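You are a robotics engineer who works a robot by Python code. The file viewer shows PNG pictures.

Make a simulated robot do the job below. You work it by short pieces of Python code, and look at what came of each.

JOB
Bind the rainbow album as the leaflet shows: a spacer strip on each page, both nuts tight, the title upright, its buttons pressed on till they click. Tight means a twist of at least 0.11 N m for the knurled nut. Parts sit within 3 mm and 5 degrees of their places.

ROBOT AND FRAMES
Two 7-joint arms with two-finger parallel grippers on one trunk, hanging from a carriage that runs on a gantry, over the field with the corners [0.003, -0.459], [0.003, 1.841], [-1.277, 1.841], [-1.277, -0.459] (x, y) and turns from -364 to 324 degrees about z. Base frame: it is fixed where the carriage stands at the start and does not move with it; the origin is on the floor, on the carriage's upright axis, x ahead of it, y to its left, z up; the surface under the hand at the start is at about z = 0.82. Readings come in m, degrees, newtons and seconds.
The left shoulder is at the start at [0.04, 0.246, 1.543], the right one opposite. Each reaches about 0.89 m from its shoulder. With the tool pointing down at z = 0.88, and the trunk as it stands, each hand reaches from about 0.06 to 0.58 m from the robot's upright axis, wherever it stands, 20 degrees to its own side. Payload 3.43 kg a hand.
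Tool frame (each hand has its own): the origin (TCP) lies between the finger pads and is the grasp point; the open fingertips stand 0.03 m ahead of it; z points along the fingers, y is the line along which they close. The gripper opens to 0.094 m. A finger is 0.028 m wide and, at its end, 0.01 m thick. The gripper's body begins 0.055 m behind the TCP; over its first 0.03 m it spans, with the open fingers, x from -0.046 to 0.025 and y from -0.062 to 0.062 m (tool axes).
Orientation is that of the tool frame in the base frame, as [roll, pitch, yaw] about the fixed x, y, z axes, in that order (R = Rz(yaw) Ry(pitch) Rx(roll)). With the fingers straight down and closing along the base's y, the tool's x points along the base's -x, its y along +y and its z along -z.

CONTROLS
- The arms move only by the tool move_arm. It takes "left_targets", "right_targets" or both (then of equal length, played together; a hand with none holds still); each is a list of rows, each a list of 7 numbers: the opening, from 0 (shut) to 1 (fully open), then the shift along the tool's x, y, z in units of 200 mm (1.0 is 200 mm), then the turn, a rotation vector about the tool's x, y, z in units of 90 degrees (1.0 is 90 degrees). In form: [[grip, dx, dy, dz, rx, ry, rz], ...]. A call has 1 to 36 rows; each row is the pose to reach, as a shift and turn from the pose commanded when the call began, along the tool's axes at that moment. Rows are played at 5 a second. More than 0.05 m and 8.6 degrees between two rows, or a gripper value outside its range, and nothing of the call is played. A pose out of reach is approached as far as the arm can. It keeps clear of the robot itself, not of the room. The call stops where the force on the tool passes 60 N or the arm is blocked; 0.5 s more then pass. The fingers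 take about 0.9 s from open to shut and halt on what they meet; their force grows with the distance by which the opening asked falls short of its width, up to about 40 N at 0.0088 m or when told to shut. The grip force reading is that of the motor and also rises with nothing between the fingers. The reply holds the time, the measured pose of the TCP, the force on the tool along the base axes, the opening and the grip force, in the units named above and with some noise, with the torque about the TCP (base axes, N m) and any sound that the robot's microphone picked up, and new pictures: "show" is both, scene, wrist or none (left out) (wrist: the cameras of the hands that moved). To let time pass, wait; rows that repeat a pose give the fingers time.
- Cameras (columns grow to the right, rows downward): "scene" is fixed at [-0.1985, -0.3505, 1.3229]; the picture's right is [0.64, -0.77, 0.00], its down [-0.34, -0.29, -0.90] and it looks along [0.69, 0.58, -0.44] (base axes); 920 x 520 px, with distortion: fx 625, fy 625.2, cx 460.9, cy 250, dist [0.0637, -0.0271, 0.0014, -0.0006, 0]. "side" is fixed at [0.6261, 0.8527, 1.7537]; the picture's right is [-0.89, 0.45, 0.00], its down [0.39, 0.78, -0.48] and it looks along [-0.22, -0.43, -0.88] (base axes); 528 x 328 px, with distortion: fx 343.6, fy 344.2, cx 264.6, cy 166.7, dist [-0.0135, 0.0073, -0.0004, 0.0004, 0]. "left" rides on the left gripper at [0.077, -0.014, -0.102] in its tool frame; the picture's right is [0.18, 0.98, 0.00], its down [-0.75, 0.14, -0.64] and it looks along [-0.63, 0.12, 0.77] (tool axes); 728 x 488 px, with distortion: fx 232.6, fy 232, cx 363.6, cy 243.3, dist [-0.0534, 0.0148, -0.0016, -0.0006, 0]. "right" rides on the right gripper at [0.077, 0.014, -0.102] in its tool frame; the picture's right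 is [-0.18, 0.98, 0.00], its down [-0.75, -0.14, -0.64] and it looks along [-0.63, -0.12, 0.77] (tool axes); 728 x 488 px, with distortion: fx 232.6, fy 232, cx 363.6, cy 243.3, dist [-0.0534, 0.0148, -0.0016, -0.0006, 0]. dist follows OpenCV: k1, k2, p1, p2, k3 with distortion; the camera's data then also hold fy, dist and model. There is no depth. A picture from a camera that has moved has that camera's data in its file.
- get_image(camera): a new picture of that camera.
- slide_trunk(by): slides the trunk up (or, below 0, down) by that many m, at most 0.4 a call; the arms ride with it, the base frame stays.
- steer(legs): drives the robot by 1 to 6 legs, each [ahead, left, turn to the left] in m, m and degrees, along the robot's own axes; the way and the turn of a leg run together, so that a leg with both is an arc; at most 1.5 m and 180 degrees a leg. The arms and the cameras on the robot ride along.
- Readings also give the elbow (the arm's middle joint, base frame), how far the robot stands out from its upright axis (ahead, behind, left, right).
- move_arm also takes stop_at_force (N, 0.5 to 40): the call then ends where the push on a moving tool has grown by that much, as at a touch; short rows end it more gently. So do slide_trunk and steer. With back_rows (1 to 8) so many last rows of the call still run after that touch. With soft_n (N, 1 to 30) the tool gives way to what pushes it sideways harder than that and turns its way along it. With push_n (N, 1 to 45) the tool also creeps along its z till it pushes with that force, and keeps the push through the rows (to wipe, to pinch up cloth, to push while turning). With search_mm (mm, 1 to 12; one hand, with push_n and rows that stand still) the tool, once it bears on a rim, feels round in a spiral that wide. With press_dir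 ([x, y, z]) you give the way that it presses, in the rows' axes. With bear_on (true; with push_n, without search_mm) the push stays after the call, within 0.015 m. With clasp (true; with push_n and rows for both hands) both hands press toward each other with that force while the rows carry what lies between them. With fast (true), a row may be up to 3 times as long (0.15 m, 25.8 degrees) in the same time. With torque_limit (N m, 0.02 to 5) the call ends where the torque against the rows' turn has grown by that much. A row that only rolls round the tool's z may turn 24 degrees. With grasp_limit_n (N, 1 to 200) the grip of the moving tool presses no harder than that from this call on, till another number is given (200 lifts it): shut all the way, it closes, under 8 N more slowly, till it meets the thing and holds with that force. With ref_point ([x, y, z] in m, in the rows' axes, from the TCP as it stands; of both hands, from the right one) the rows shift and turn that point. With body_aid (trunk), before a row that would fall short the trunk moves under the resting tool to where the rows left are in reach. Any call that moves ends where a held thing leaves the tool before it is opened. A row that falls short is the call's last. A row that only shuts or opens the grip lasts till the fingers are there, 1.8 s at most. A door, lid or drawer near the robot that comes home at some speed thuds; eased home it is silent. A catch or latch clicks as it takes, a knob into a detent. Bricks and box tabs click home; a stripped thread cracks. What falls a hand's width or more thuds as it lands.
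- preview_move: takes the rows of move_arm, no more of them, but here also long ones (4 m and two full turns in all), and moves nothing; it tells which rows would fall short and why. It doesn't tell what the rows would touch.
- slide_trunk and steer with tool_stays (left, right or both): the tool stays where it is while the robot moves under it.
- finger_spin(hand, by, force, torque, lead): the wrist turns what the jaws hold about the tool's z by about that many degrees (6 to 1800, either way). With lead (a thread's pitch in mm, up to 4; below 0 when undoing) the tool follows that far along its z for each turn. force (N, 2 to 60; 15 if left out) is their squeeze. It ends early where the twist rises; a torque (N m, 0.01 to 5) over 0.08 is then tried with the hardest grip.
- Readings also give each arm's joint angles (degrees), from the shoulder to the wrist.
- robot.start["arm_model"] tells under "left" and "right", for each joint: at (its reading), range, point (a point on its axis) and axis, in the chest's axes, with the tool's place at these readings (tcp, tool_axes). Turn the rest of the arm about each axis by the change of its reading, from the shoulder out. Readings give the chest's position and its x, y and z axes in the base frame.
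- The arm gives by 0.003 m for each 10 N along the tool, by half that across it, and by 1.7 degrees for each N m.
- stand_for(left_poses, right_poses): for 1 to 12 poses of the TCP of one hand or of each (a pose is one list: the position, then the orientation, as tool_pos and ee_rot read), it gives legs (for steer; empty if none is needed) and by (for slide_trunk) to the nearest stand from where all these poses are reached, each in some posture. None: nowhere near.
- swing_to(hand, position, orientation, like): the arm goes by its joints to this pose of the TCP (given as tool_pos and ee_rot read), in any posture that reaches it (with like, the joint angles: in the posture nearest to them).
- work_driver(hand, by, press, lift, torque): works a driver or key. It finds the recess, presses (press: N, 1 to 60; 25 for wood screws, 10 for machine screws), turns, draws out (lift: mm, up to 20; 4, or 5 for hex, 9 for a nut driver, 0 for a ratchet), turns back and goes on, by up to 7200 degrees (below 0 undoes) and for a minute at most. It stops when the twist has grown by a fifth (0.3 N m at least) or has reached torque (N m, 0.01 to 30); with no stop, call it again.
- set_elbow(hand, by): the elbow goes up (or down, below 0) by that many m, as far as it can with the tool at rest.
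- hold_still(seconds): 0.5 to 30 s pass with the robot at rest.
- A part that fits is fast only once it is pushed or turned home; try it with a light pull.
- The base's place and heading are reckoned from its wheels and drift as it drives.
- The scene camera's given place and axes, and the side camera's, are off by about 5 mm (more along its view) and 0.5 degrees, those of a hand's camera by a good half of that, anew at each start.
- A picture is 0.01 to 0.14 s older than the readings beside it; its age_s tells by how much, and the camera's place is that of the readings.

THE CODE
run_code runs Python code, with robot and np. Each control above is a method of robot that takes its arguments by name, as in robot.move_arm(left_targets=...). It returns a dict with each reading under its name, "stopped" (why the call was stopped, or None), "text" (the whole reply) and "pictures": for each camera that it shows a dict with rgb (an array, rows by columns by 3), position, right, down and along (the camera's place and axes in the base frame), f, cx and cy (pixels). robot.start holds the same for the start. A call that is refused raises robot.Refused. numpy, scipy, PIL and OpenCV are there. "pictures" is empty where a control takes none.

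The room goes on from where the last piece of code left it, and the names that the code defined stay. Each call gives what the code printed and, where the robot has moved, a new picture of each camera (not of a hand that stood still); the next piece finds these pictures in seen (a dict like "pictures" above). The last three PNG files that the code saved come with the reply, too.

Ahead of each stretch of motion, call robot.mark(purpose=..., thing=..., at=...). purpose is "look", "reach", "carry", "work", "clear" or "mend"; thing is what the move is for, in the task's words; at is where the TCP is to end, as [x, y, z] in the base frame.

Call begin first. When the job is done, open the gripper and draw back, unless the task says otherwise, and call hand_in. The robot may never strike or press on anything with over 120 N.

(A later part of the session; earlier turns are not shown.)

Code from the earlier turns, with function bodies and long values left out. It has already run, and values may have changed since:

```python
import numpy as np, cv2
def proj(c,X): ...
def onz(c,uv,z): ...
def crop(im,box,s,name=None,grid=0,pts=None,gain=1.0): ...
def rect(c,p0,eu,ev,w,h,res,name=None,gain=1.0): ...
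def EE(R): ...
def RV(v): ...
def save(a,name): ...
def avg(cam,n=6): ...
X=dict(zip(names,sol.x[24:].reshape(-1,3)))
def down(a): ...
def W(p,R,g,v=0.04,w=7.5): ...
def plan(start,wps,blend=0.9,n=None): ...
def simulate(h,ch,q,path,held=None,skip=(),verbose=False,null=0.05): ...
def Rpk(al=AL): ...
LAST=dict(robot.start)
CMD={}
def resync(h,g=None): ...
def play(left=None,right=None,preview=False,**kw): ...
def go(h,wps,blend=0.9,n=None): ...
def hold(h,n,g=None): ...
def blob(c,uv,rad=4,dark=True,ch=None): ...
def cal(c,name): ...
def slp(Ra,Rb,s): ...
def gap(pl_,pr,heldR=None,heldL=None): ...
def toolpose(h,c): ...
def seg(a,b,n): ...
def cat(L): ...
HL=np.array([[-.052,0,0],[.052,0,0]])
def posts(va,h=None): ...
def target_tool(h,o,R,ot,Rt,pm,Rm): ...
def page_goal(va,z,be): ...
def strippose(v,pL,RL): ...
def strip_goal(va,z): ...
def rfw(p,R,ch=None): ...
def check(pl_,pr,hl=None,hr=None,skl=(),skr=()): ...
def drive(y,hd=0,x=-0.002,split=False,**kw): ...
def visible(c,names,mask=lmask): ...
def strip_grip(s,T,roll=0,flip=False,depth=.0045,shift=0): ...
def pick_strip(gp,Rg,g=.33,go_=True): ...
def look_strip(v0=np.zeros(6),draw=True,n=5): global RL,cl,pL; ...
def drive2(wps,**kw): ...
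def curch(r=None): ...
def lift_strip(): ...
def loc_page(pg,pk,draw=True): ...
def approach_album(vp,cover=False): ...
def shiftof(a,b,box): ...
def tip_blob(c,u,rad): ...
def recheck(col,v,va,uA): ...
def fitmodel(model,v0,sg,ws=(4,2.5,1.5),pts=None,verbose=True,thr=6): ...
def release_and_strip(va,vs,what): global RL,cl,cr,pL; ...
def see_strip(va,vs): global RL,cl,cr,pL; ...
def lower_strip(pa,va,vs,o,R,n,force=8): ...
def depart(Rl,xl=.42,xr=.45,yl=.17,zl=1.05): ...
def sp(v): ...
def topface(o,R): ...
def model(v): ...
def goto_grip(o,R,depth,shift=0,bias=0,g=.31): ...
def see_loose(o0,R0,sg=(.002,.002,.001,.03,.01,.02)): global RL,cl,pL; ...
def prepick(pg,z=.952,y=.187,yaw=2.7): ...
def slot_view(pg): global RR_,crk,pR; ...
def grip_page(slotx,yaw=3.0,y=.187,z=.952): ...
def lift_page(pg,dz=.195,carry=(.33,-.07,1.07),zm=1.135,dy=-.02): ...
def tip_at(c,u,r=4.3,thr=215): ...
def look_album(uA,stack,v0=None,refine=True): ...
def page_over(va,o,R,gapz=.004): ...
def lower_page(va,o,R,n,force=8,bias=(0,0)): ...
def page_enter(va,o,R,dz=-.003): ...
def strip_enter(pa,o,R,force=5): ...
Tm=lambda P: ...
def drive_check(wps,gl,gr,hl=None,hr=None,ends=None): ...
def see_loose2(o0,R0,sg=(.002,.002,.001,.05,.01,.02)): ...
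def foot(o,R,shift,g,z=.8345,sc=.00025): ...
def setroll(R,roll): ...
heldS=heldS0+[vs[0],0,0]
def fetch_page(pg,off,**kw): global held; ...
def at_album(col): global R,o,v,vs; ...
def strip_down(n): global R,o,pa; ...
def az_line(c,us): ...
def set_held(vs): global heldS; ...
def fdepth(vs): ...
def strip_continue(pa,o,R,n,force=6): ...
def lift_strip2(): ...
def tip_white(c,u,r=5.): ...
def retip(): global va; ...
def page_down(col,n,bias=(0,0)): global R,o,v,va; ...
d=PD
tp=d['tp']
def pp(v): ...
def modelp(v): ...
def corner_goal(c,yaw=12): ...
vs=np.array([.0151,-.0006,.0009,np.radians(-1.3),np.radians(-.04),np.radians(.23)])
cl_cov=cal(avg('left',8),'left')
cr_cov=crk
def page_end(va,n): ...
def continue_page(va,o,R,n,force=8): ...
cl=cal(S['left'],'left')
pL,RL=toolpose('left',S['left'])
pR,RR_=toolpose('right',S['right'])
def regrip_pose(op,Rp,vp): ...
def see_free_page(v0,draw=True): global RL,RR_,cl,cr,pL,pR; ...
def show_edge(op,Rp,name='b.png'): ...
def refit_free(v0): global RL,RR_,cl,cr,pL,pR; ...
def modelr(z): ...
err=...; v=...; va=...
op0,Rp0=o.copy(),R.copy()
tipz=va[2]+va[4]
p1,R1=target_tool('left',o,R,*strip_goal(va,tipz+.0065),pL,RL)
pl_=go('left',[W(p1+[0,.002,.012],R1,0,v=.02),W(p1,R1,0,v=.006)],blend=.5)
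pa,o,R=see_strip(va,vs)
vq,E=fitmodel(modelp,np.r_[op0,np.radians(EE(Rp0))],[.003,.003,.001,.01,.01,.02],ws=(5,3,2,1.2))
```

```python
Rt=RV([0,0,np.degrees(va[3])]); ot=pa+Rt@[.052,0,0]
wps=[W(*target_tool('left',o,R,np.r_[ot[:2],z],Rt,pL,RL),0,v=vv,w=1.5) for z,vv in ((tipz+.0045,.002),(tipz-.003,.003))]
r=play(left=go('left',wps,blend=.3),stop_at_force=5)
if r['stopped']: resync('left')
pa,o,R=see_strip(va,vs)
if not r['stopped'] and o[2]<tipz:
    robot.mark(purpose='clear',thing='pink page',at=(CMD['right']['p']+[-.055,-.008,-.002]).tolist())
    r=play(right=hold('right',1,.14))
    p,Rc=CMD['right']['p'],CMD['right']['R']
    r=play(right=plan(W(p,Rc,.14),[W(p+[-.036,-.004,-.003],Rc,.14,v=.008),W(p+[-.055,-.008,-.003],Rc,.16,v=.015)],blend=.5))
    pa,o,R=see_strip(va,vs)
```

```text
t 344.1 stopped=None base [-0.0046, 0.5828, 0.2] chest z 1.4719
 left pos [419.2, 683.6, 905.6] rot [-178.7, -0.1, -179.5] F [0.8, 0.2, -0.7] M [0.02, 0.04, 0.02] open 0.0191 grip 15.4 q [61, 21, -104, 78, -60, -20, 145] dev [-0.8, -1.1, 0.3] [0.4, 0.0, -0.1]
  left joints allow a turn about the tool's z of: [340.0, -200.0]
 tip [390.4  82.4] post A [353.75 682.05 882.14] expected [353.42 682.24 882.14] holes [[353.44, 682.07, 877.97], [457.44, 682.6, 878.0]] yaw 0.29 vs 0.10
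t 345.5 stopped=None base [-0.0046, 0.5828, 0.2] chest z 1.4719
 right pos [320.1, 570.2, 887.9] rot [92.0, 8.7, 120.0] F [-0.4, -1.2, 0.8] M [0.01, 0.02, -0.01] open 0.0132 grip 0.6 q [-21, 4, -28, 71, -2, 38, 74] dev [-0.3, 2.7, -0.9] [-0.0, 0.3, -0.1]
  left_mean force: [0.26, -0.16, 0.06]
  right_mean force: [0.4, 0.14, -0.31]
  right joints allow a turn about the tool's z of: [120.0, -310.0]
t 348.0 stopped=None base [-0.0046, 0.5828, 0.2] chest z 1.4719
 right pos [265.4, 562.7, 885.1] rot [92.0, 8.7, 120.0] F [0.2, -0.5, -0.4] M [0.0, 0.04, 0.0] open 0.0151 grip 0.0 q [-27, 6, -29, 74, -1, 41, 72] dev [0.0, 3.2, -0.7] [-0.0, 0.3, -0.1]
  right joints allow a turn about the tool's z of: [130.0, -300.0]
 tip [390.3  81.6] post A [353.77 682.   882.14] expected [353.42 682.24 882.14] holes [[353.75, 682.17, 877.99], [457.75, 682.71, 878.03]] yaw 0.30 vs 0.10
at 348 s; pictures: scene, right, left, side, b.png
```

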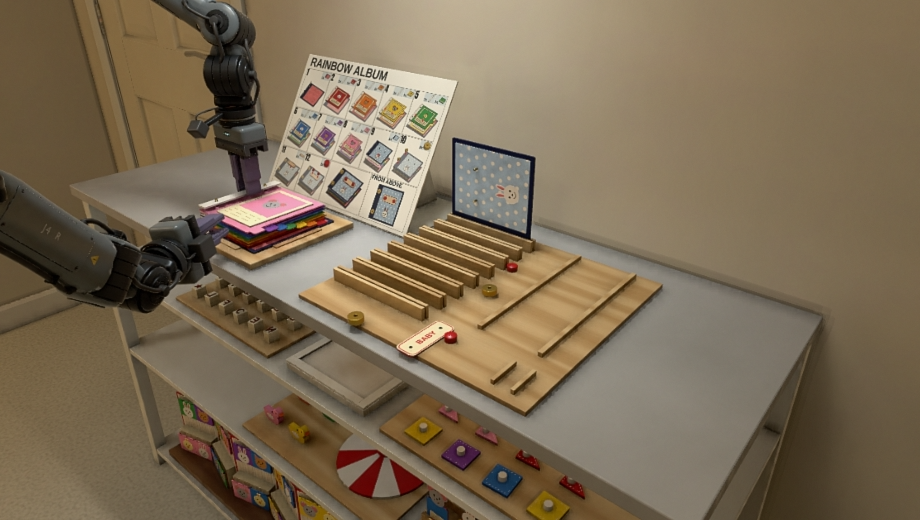

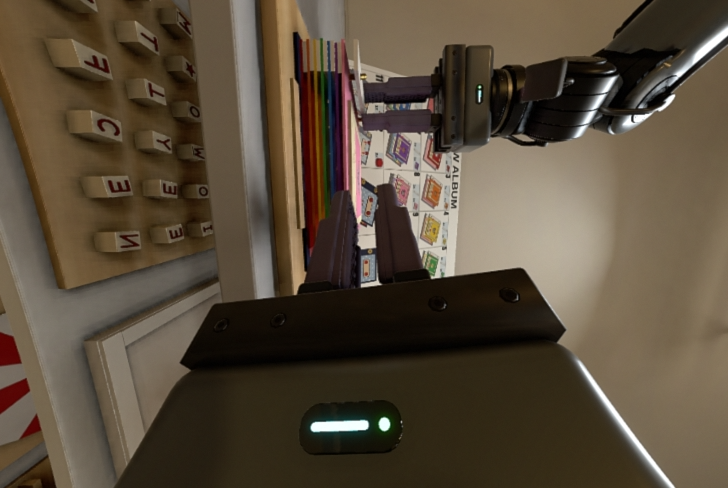

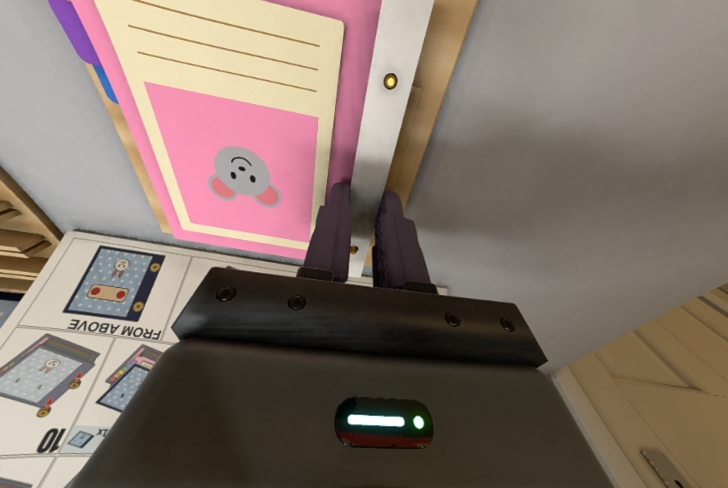

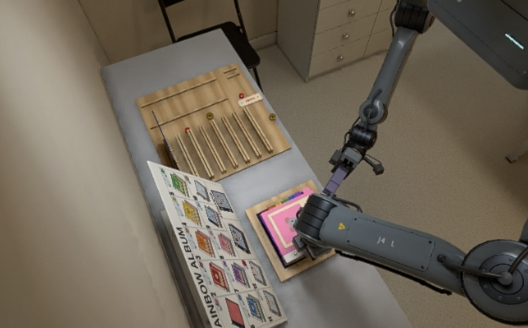

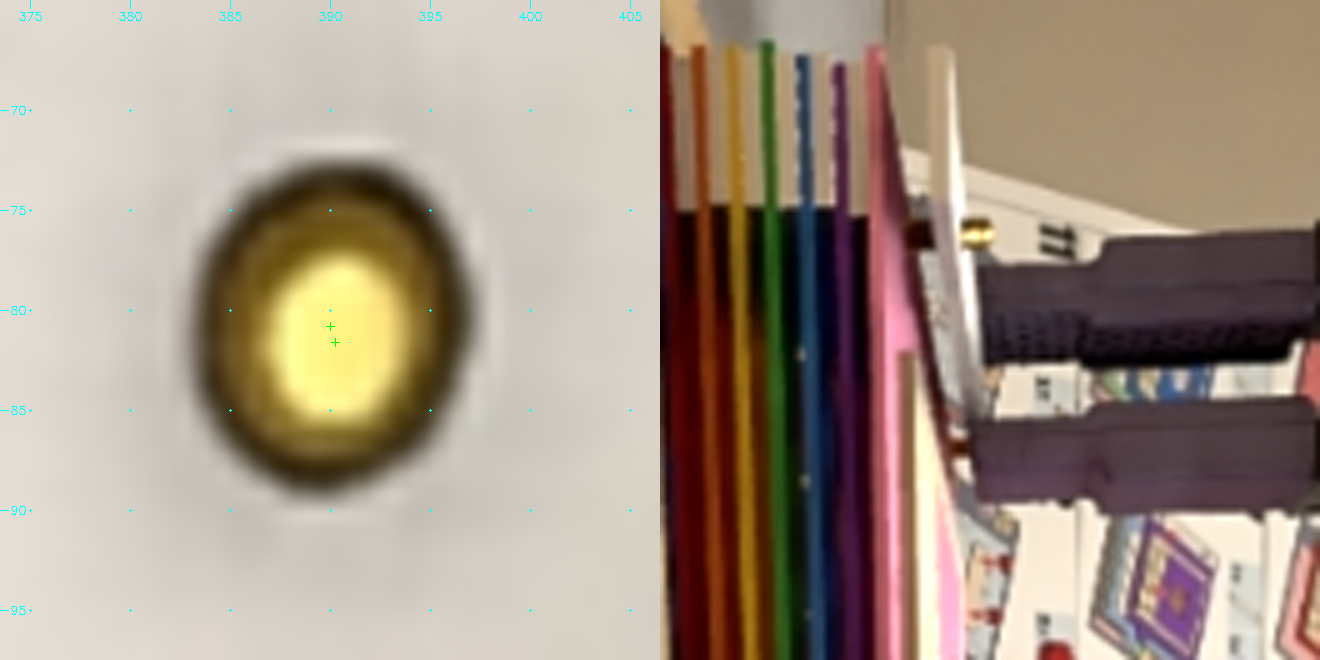

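```python
robot.mark(purpose='carry',thing='spacer strip onto the pink page',at=(CMD['left']['p']+[0,0,-.005]).tolist())
Rt=RV([0,0,.2]); ot=pa+Rt@[.052,0,0]
r=play(left=go('left',[W(*target_tool('left',o,R,np.r_[ot[:2],o[2]-.0052],Rt,pL,RL),0,v=.002,w=1.5)],blend=.3),stop_at_force=5)
if r['stopped']: resync('left')
cr=cal(avg('right',6),'right'); save(crop(cr['rgb'],(295,25,395,140),8,gain=1.6),'c.png')
```

```text
t 349.1 stopped=None base [-0.0046, 0.5828, 0.2] chest z 1.4719
 left pos [420.2, 685.0, 900.0] rot [-178.7, -0.1, -179.5] F [-0.7, 0.8, 0.1] M [-0.01, 0.03, 0.01] open 0.0191 grip 15.4 q [61, 20, -104, 77, -59, -20, 145] dev [0.2, 0.6, -0.1] [0.4, -0.0, -0.0]
  left joints allow a turn about the tool's z of: [340.0, -200.0]
at 349 s; pictures: scene, left, side, c.png
```

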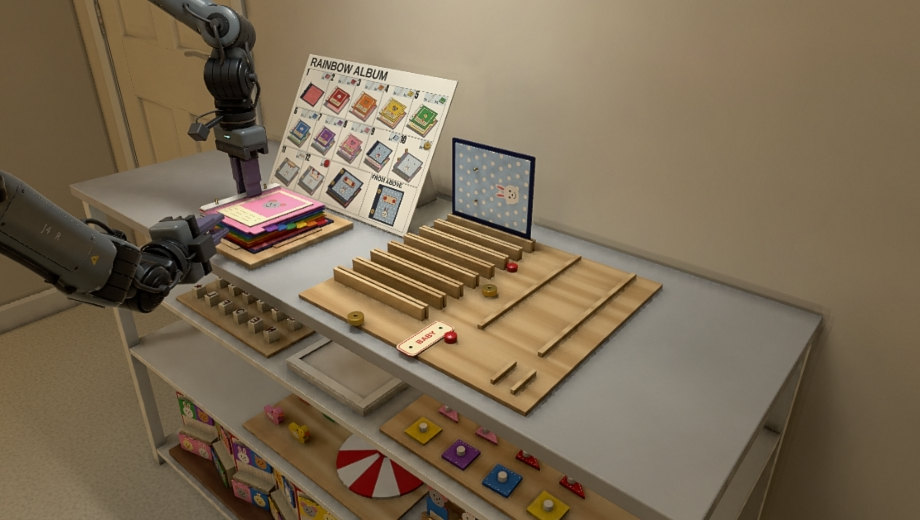

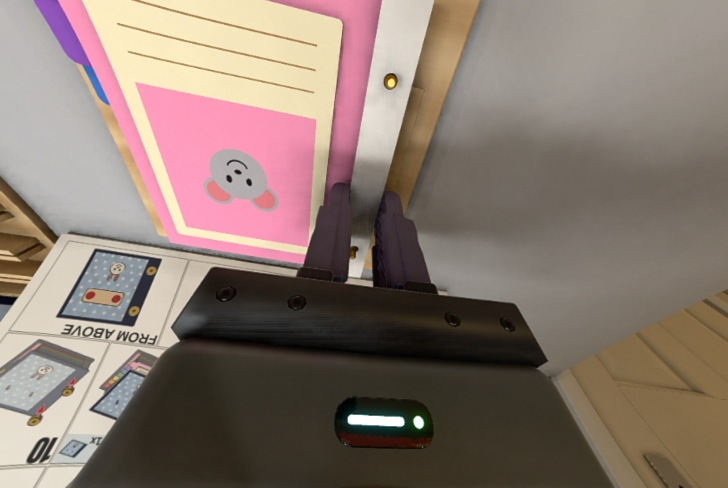

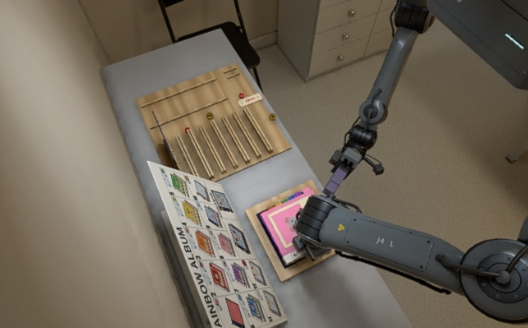

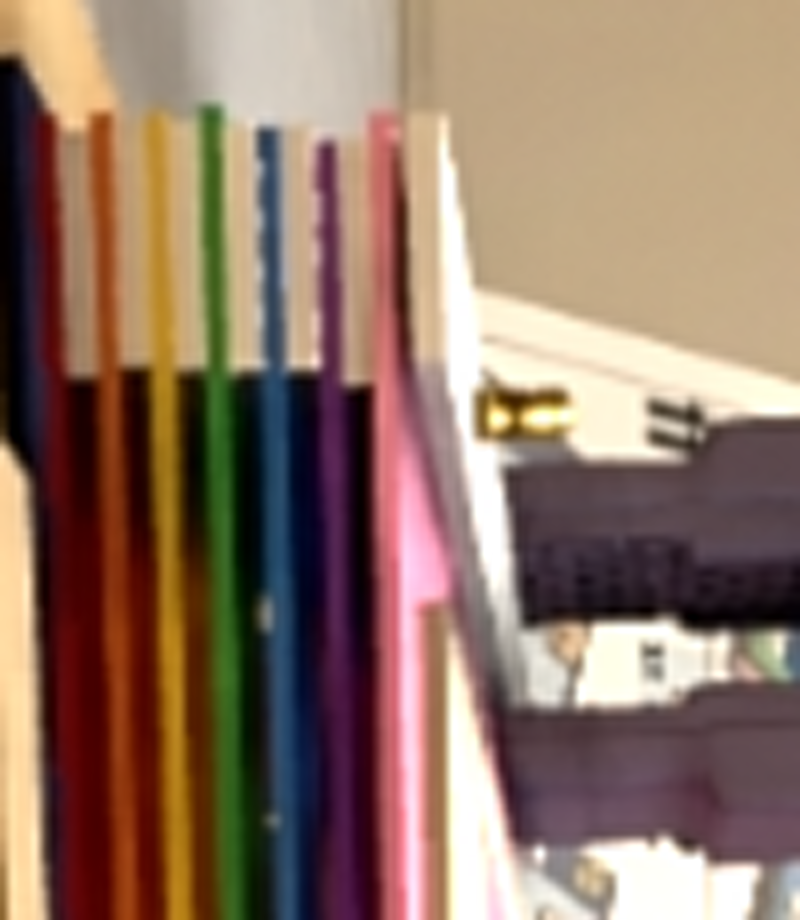

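```python
a=rect(cl_cov,[.640,.375,1.01],[0,-1,0],[0,0,-1],.215,.19,.0003,gain=1.3); b=rect(cr_cov,[.640,.375,1.01],[0,-1,0],[0,0,-1],.215,.19,.0003,gain=1.8)
ims=[]
for im in (a,b):
    im=im.copy()
    for y in np.arange(.36,.16,-.02):
        for z in np.arange(1.0,.82,-.02): cv2.circle(im,(int((.375-y)/.0003),int((1.01-z)/.0003)),1,(0,255,255),-1)
        cv2.putText(im,'%d'%round(y*1000),(int((.375-y)/.0003)-12,12),0,.4,(0,255,255),1)
    for z in np.arange(1.0,.82,-.02): cv2.putText(im,'%d'%round(z*1000),(0,int((1.01-z)/.0003)+4),0,.4,(0,255,255),1)
    ims.append(im)
save(np.hstack(ims),'a.png')
qR=np.radians([12,55,-36,98,-38,13,34])
for hd in (25,30,35):
    for y0 in (.06,.12,.18):
        ch=(np.array([-.002,y0,1.472]),RV([0,0,hd])); p0,R0=rfw([.50,-.22,1.075],RV([0,0,-25])@Rpk(),ch)
        pk=np.array([.6405,.1805,.972]); Rk=Rpk()
        path=plan(W(p0,R0,.25),[W(pk-.055*Rk[:,2],Rk,.25),W(pk,Rk,.25),W(pk+[0,0,.05],Rk,0)])
        q,w,Ps=simulate('right',ch,qR,path,None,skip=('cov',),null=.07); print(hd,y0,{k:w[k][:2] for k in w},np.round(np.degrees(q)).astype(int).tolist())
```

```text
25 0.06 {'err': (0, ''), 'lim': (38, ''), 'arm': (60, 'wall'), 'body': (62, 'wall'), 'fin': (91, 'wall')} [44, 30, -52, 53, -45, 19, 24]
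25 0.12 {'err': (0, ''), 'lim': (37, ''), 'arm': (59, 'wall'), 'body': (62, 'wall'), 'fin': (91, 'wall')} [41, 38, -50, 58, -47, 22, 24]
25 0.18 {'err': (0, ''), 'lim': (36, ''), 'arm': (59, 'wall'), 'body': (62, 'wall'), 'fin': (91, 'wall')} [38, 44, -50, 61, -48, 27, 23]
30 0.06 {'err': (0, ''), 'lim': (40, ''), 'arm': (60, 'wall'), 'body': (62, 'wall'), 'fin': (91, 'wall')} [38, 37, -47, 61, -44, 18, 27]
30 0.12 {'err': (0, ''), 'lim': (40, ''), 'arm': (60, 'wall'), 'body': (62, 'wall'), 'fin': (92, 'wall')} [33, 44, -45, 65, -44, 22, 27]
30 0.18 {'err': (0, ''), 'lim': (40, ''), 'arm': (59, 'wall'), 'body': (62, 'wall'), 'fin': (91, 'wall')} [29, 51, -43, 67, -44, 27, 26]
35 0.06 {'err': (0, ''), 'lim': (42, ''), 'arm': (60, 'wall'), 'body': (62, 'wall'), 'fin': (92, 'wall')} [31, 44, -42, 68, -40, 18, 30]
35 0.12 {'err': (0, ''), 'lim': (43, ''), 'arm': (59, 'wall'), 'body': (62, 'wall'), 'fin': (91, 'wall')} [25, 51, -39, 71, -40, 22, 30]
35 0.18 {'err': (0, ''), 'lim': (43, ''), 'arm': (59, 'wall'), 'body': (62, 'wall'), 'fin': (91, 'wall')} [20, 57, -37, 73, -39, 28, 30]
at 349 s; pictures: a.png
```

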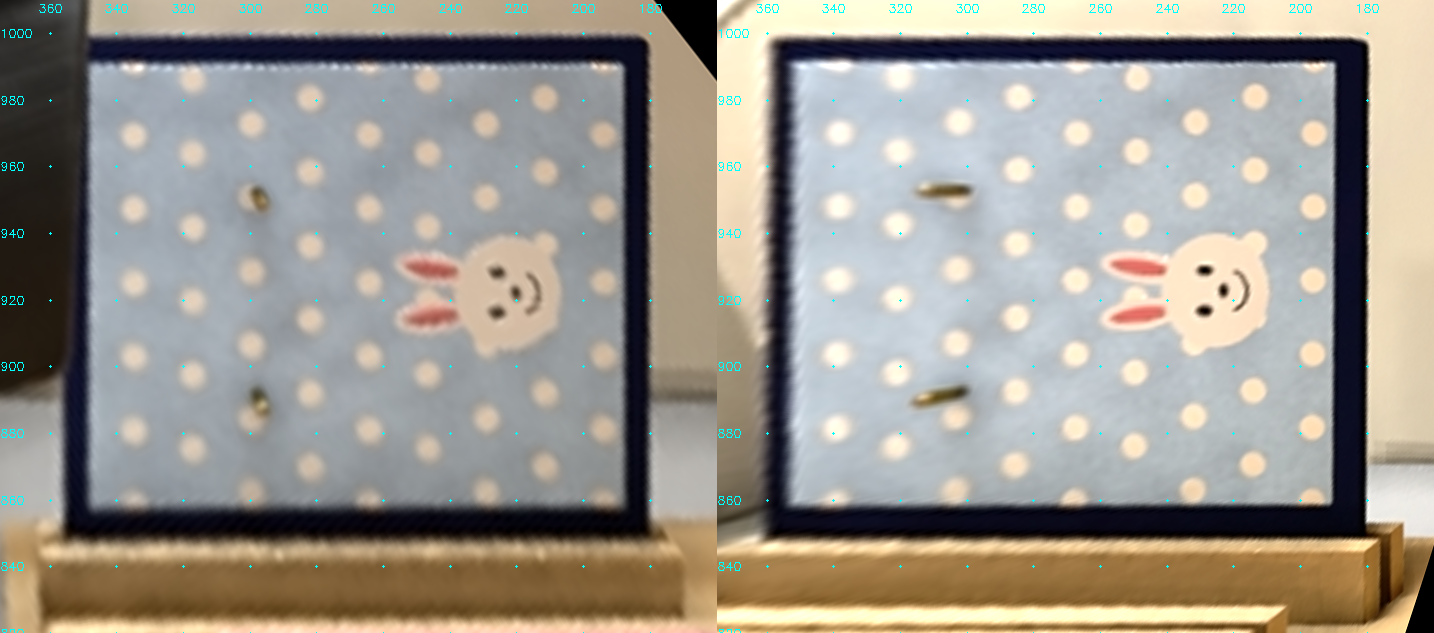

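```python
def depart2(pe_rf,Rl,gl,xr=.5):
    p,R=CMD['left']['p'],CMD['left']['R']; pe,Re=rfw(pe_rf,Rl)
    pl_=[(p,R,.29)]*2+plan(W(p,R,.29),[W(p+[0,0,.05],R,.31,v=.02),W(pe,Re,gl,v=.02)])
    p,R=CMD['right']['p'],CMD['right']['R']; pe,Re=rfw([xr,-.22,1.075],RV([0,0,-25])@Rpk())
    pr=go('right',[W([.275,p[1]-.06,1.0],slp(R,Re,.35),.22),W([.8*.36+.2*xr,p[1]-.15,1.09],slp(R,Re,.75),.25),W(pe,Re,.25)])
    return pl_,pr
pl_,pr=depart2([.345,.045,1.0],down(165),.42,xr=.49)
ok=check(pl_,pr,skl=('album','board'),skr=('album','board'))
WPS=[(-.012,.30,0),(-.002,.12,25)]
dc=drive_check(WPS,.42,.25,ends={'left':pl_[-1][:2],'right':pr[-1][:2]}); print(dc)
if ok and min(d_[0] for d_ in dc.values())>25:
    robot.mark(purpose='clear',thing='spacer strip on the pink page',at=pl_[-1][0].tolist())
    r=play(left=pl_,right=pr); print(LAST['stands out'],LAST['right_elbow'])
    save(np.hstack([crop(robot.get_image(camera='scene')['pictures']['scene']['rgb'],(180,150,360,280),5)]),'b.png')
    cl=cal(avg('left',4),'left'); save(crop(cl['rgb'],(150,0,550,280),3),'c.png')
```

```text
left     12 err 0@0 lim 11@8 arm 160leaf@0 body 116leaf@0 fin 49table@0 [70, 17, -106, 102, -73, -23, 159] [0.35 0.9  1.35]
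right    16 err 0@0 lim 28@9 arm 129table@0 body 47table@0 fin 54table@0 [18, 56, -38, 97, -39, 14, 37] [0.12 0.07 1.29]
gap 103 every row is in reach
{'left': (118, 'slots'), 'right': (98, 'cov')}
t 352.9 stopped=None base [-0.0046, 0.5828, 0.2] chest z 1.4720
 left pos [340.9, 631.1, 1000.7] rot [179.7, -0.1, 164.8] F [0.1, -0.1, -0.8] M [0.01, 0.02, -0.02] open 0.0395 grip 0.3 q [69, 17, -104, 102, -74, -23, 158] dev [0.1, 1.0, 0.7] [0.3, 0.0, -0.4]
 right pos [486.4, 367.5, 1074.9] rot [179.3, 59.9, -115.5] F [-0.8, 0.0, 0.8] M [0.01, -0.02, 0.02] open 0.0232 grip 0.1 q [17, 55, -35, 97, -41, 12, 37] dev [-0.1, 2.0, -0.1] [0.1, 0.4, -0.1]
  left joints allow a turn about the tool's z of: [350.0, -10.0]
  right joints allow a turn about the tool's z of: [150.0, -220.0]
[0.523, 0.094, 0.383, 0.595] [0.1251, 0.0731, 1.2816]
at 353 s; pictures: scene, right, left, side, b.png, c.png
```

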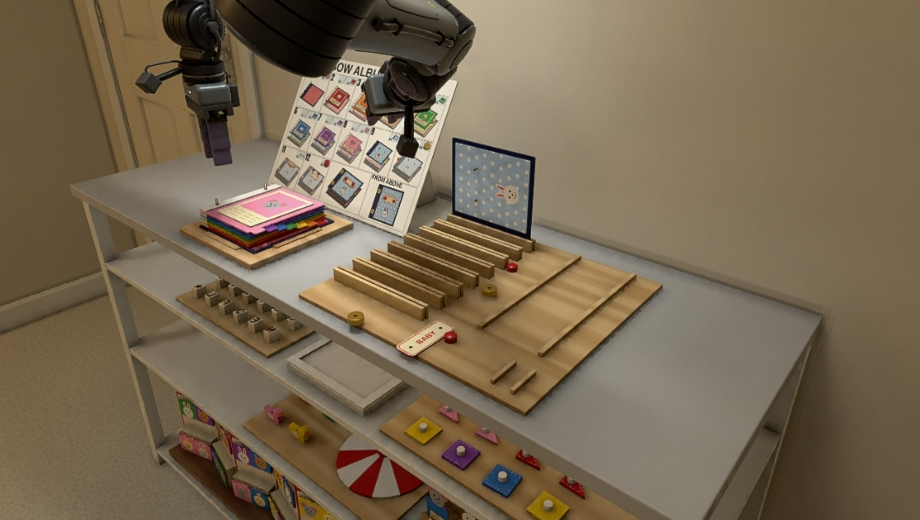

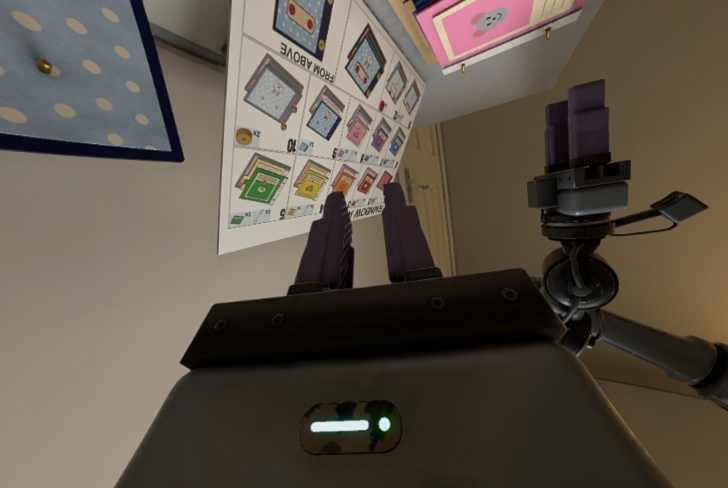

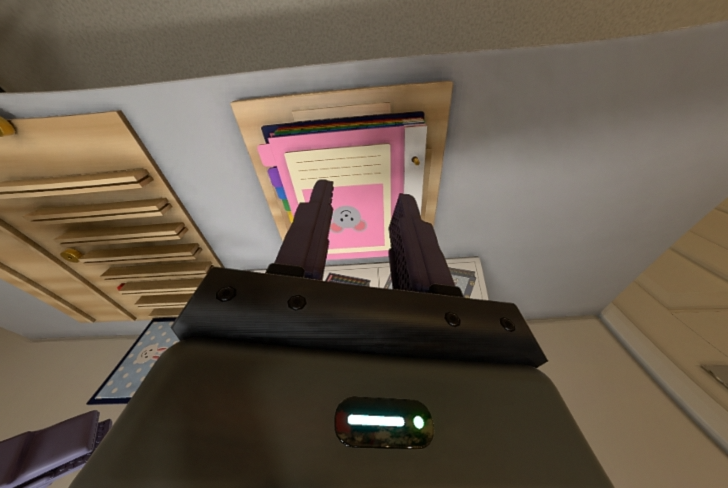

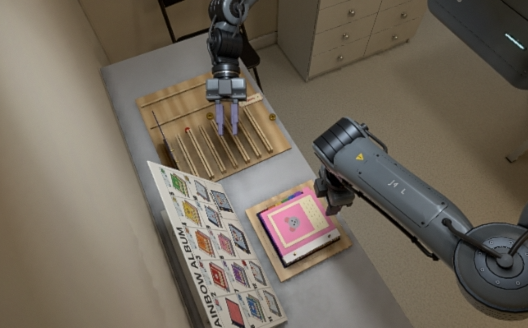

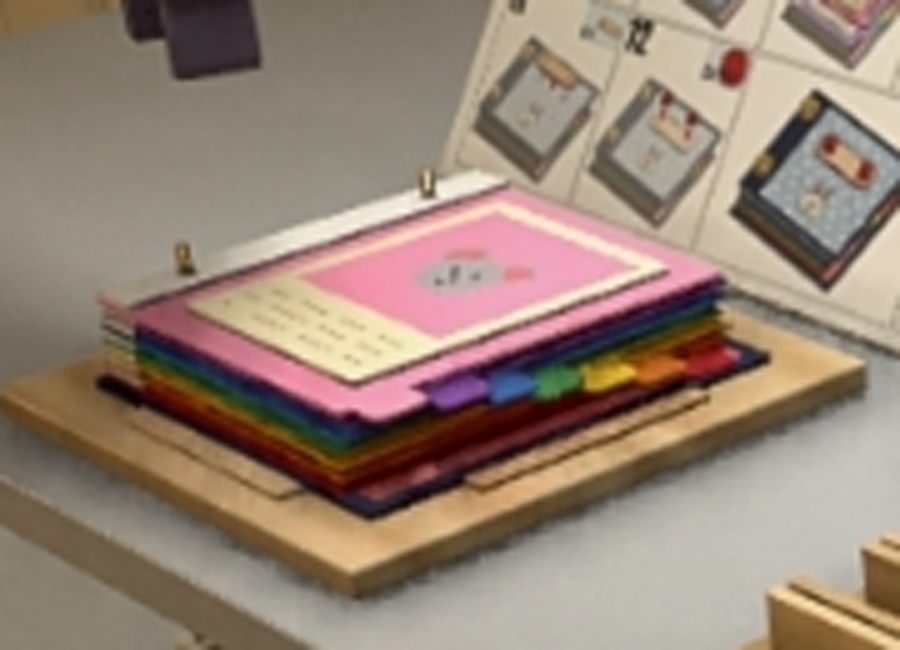

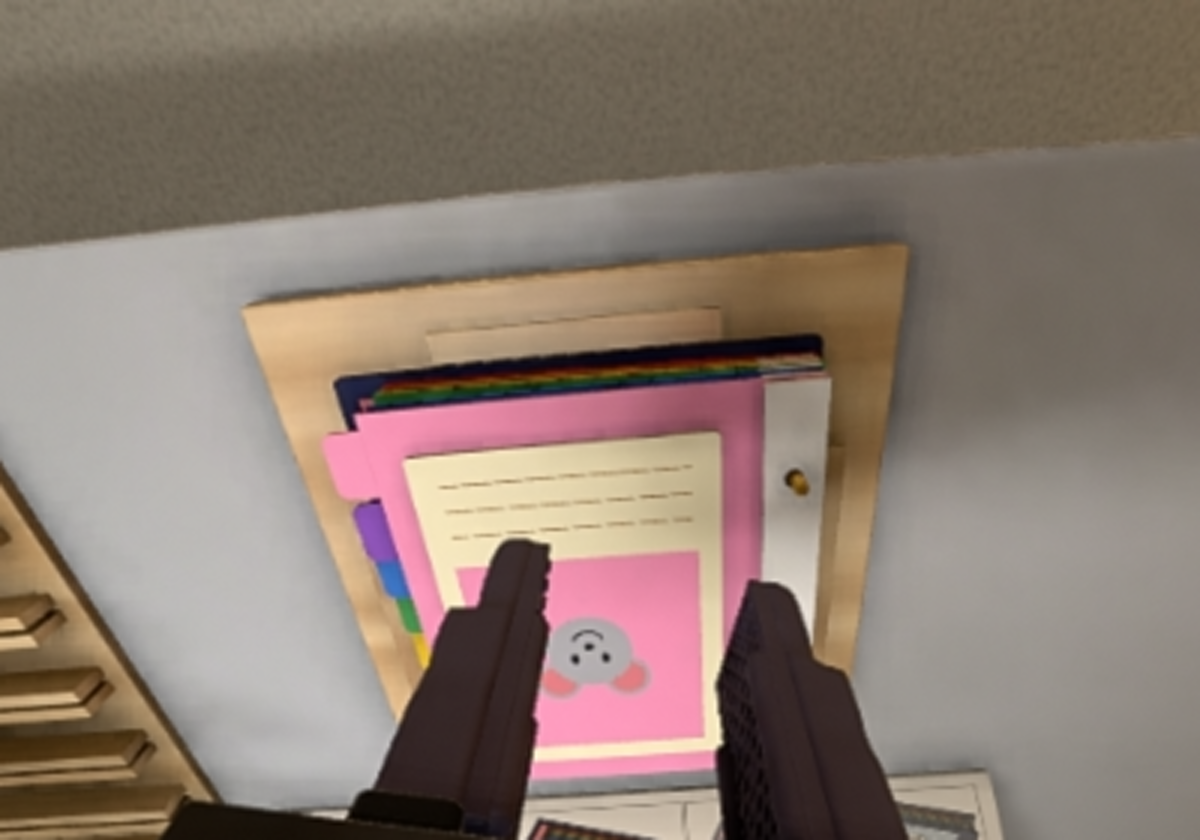

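```python
cl=cal(avg('left',10),'left'); sc_=cal(avg('scene',10),'scene') if False else None
ims=[]
for n_,nm in ((6,'pink'),(5,'purple'),(4,'blue'),(3,'green')):
    z=.8358+n_*.0052+.002
    im=rect(cl,[.31,.556,z],[0,-1,0],[1,0,0],.035,.15,.00015,gain=1.4).copy()
    for x in np.arange(.32,.46,.01):
        cv2.line(im,(0,int((x-.31)/.00015)),(12,int((x-.31)/.00015)),(0,255,255),1); cv2.putText(im,'%d'%round(x*1000),(14,int((x-.31)/.00015)+4),0,.4,(0,255,255),1)
    cv2.putText(im,nm,(120,20),0,.6,(0,255,0),1); ims.append(im)
im=rect(cl,[.31,.70,.869],[0,-1,0],[1,0,0],.19,.19,.00019,gain=1.2)
save(np.hstack(ims),'a.png'); save(im,'b.png')
Lm=cat([seg([d['qx0'],-.04,tp],[d['qx0'],-.08,tp],6),seg([d['px0'],-.035,tp],[d['px0'],-.12,tp],12),seg([-.06,d['py1'],tp],[-.03,d['py1'],tp],6),seg([-.082,-.02,0],[-.082,-.13,0],14),seg([-.02,d['qy0'],tp],[.055,d['qy0'],tp],10),seg([d['qx1'],-.04,tp],[d['qx1'],-.08,tp],6),seg([.082,-.03,0],[.082,-.08,0],6)])
def modelq(v):
    o_,R_=pp(v); return [(cl,Lm[0]@R_.T+o_,Lm[1]@R_.T,None)]
vq,E=fitmodel(modelq,[.405,.6826,.869,0,0,0],[.003,.003,.001,.003,.003,.02],ws=(4,3,2,1.2)); print('pink',np.round(vq[:3]*1000,1),np.round(np.degrees(vq[3:]),2))
print('tip A',onz(cl,np.array([417.3,162.3]),.882))
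```

```text
edges [60] of [60] median px 0.17
pink [404.7 681.3 869.1] [ 0.02 -0.11 -0.19]
tip A [[0.353  0.6824 0.882 ]]
at 353 s; pictures: a.png, b.png
```

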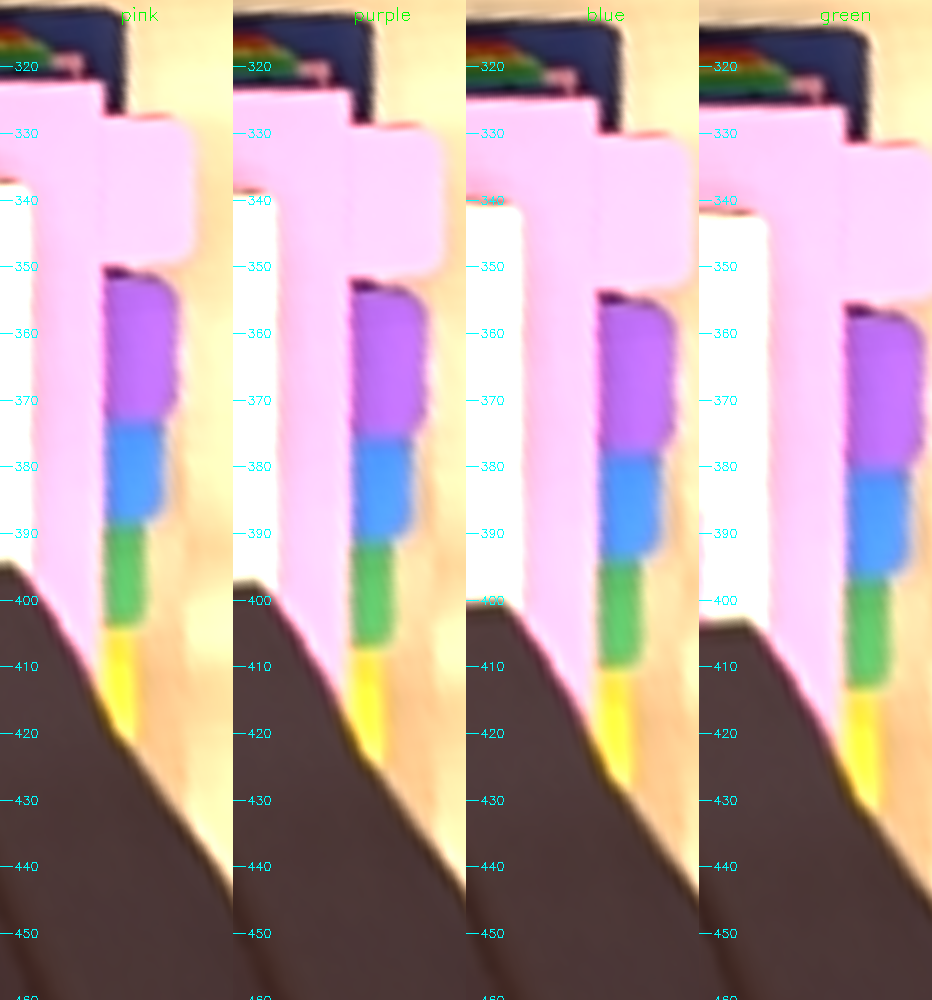

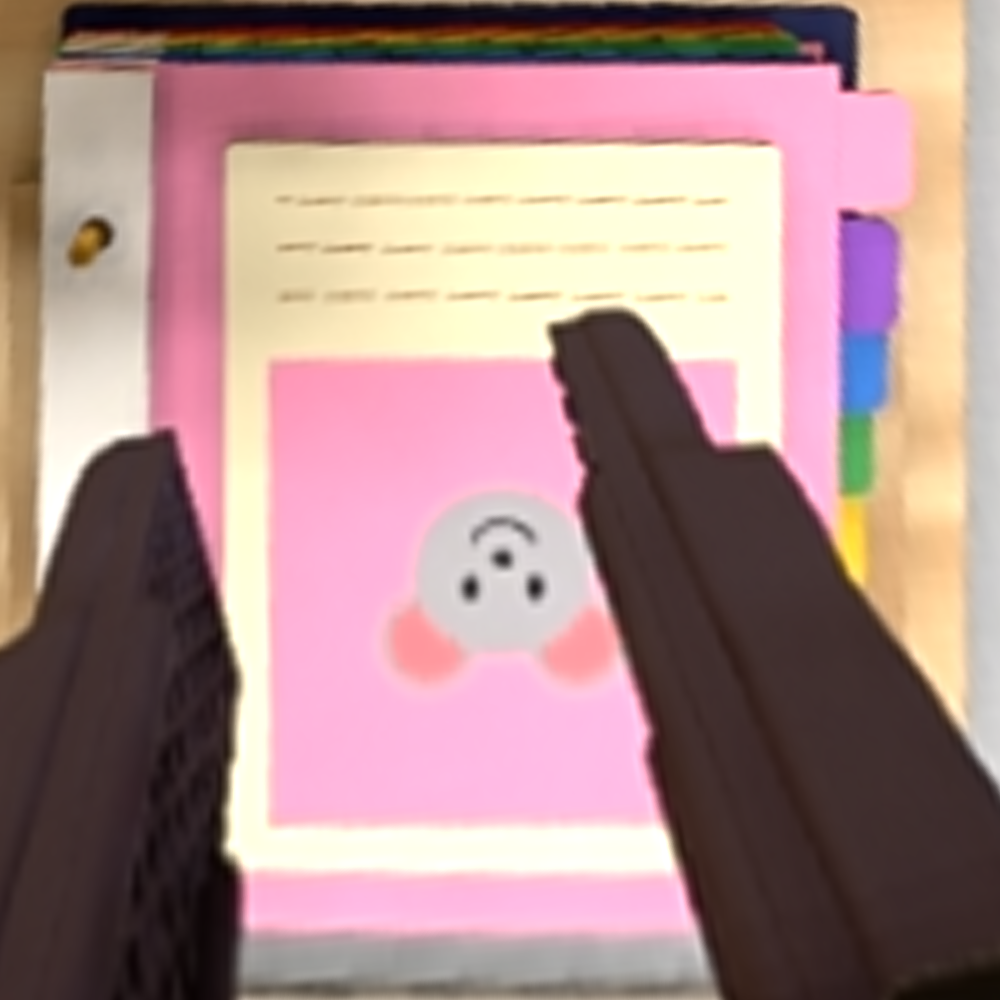

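```python
robot.mark(purpose='reach',thing='front cover and first knurled nut',at=[.6405,.1835,.972])
drive2(WPS)
cl=cal(avg('left',6),'left'); pL,RL=toolpose('left',avg('left',1))
n1=X['nut1']+[.003,.001,0]; u=proj(cl,n1)[0]; print(u)
x0,y0=np.round(u).astype(int); save(crop(cl['rgb'],(x0-25,y0-25,x0+25,y0+25),14,pts=[u],grid=5),'a.png')
```

```text
t 356.4 stopped=None base [0.0001, 0.1222, 24.7] chest z 1.4731
 left pos [292.8, 305.3, 1000.4] rot [179.7, -0.2, -170.6] F [-0.2, -0.1, -0.1] M [0.0, -0.01, 0.01] open 0.0395 grip 0.0 q [69, 17, -104, 102, -74, -24, 158] dev [0.0, 0.0, 0.4] [0.0, 0.0, 0.0]
 right pos [532.4, 126.4, 1075.0] rot [-179.9, 59.8, -90.5] F [0.5, -0.8, -0.5] M [-0.01, 0.0, 0.0] open 0.0232 grip 0.0 q [17, 55, -35, 97, -41, 12, 36] dev [0.0, 0.0, 0.4] [0.0, 0.0, 0.0]
[305.7543 122.5399]
at 356 s; pictures: scene, right, left, side, a.png
```

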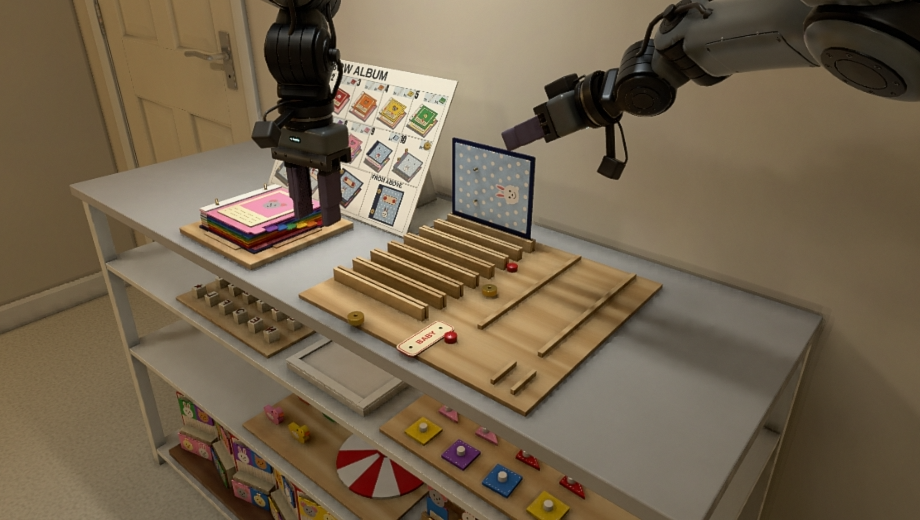

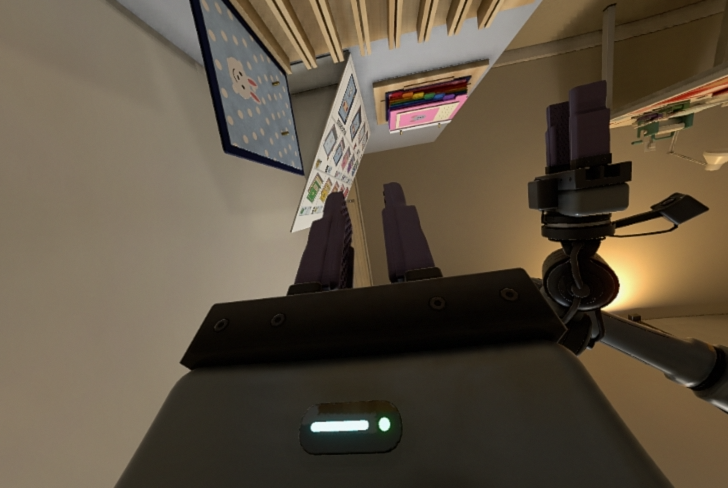

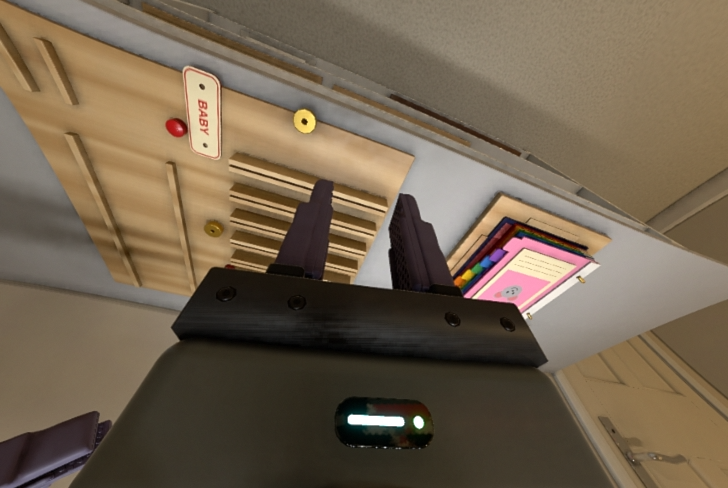

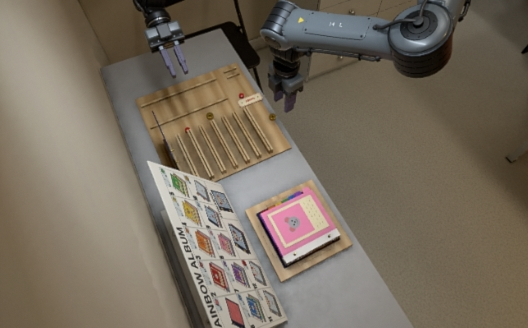

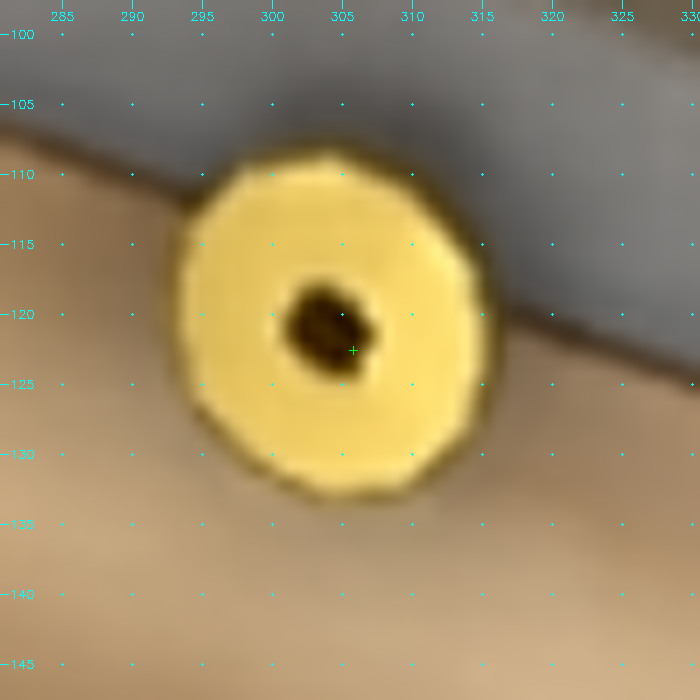

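```python
un=blob(cl,np.array([304.,121]),3.2); sc0=avg('scene',10); print(un)
try:
    scc=cal(sc0,'scene')
except Exception as e: print('no scene cal',e); scc=sc0
n1=onz(cl,un,.8402)[0]; print(n1, 'scene px',proj(scc,n1))
im=rect(cl,n1+[-.02,-.02,0],[0,1,0],[1,0,0],.04,.04,.00006,gain=1.1).copy()
for rr in (.003,.011,.012): cv2.circle(im,(333,333),int(rr/.00006),(0,255,0),1)
u=proj(scc,n1)[0]; x0,y0=np.round(u).astype(int)
b=crop(sc0['rgb'],(x0-16,y0-12,x0+17,y0+21),20,pts=proj(scc,[n1,n1-[0,0,.013]]),grid=5,gain=1.5)
save(np.hstack([im[:660],b]),'a.png')
```

```text
[303.9724 121.2036]
[0.2932 0.2421 0.8402] scene px [[355.9079 314.6865]]
at 356 s; pictures: a.png
```

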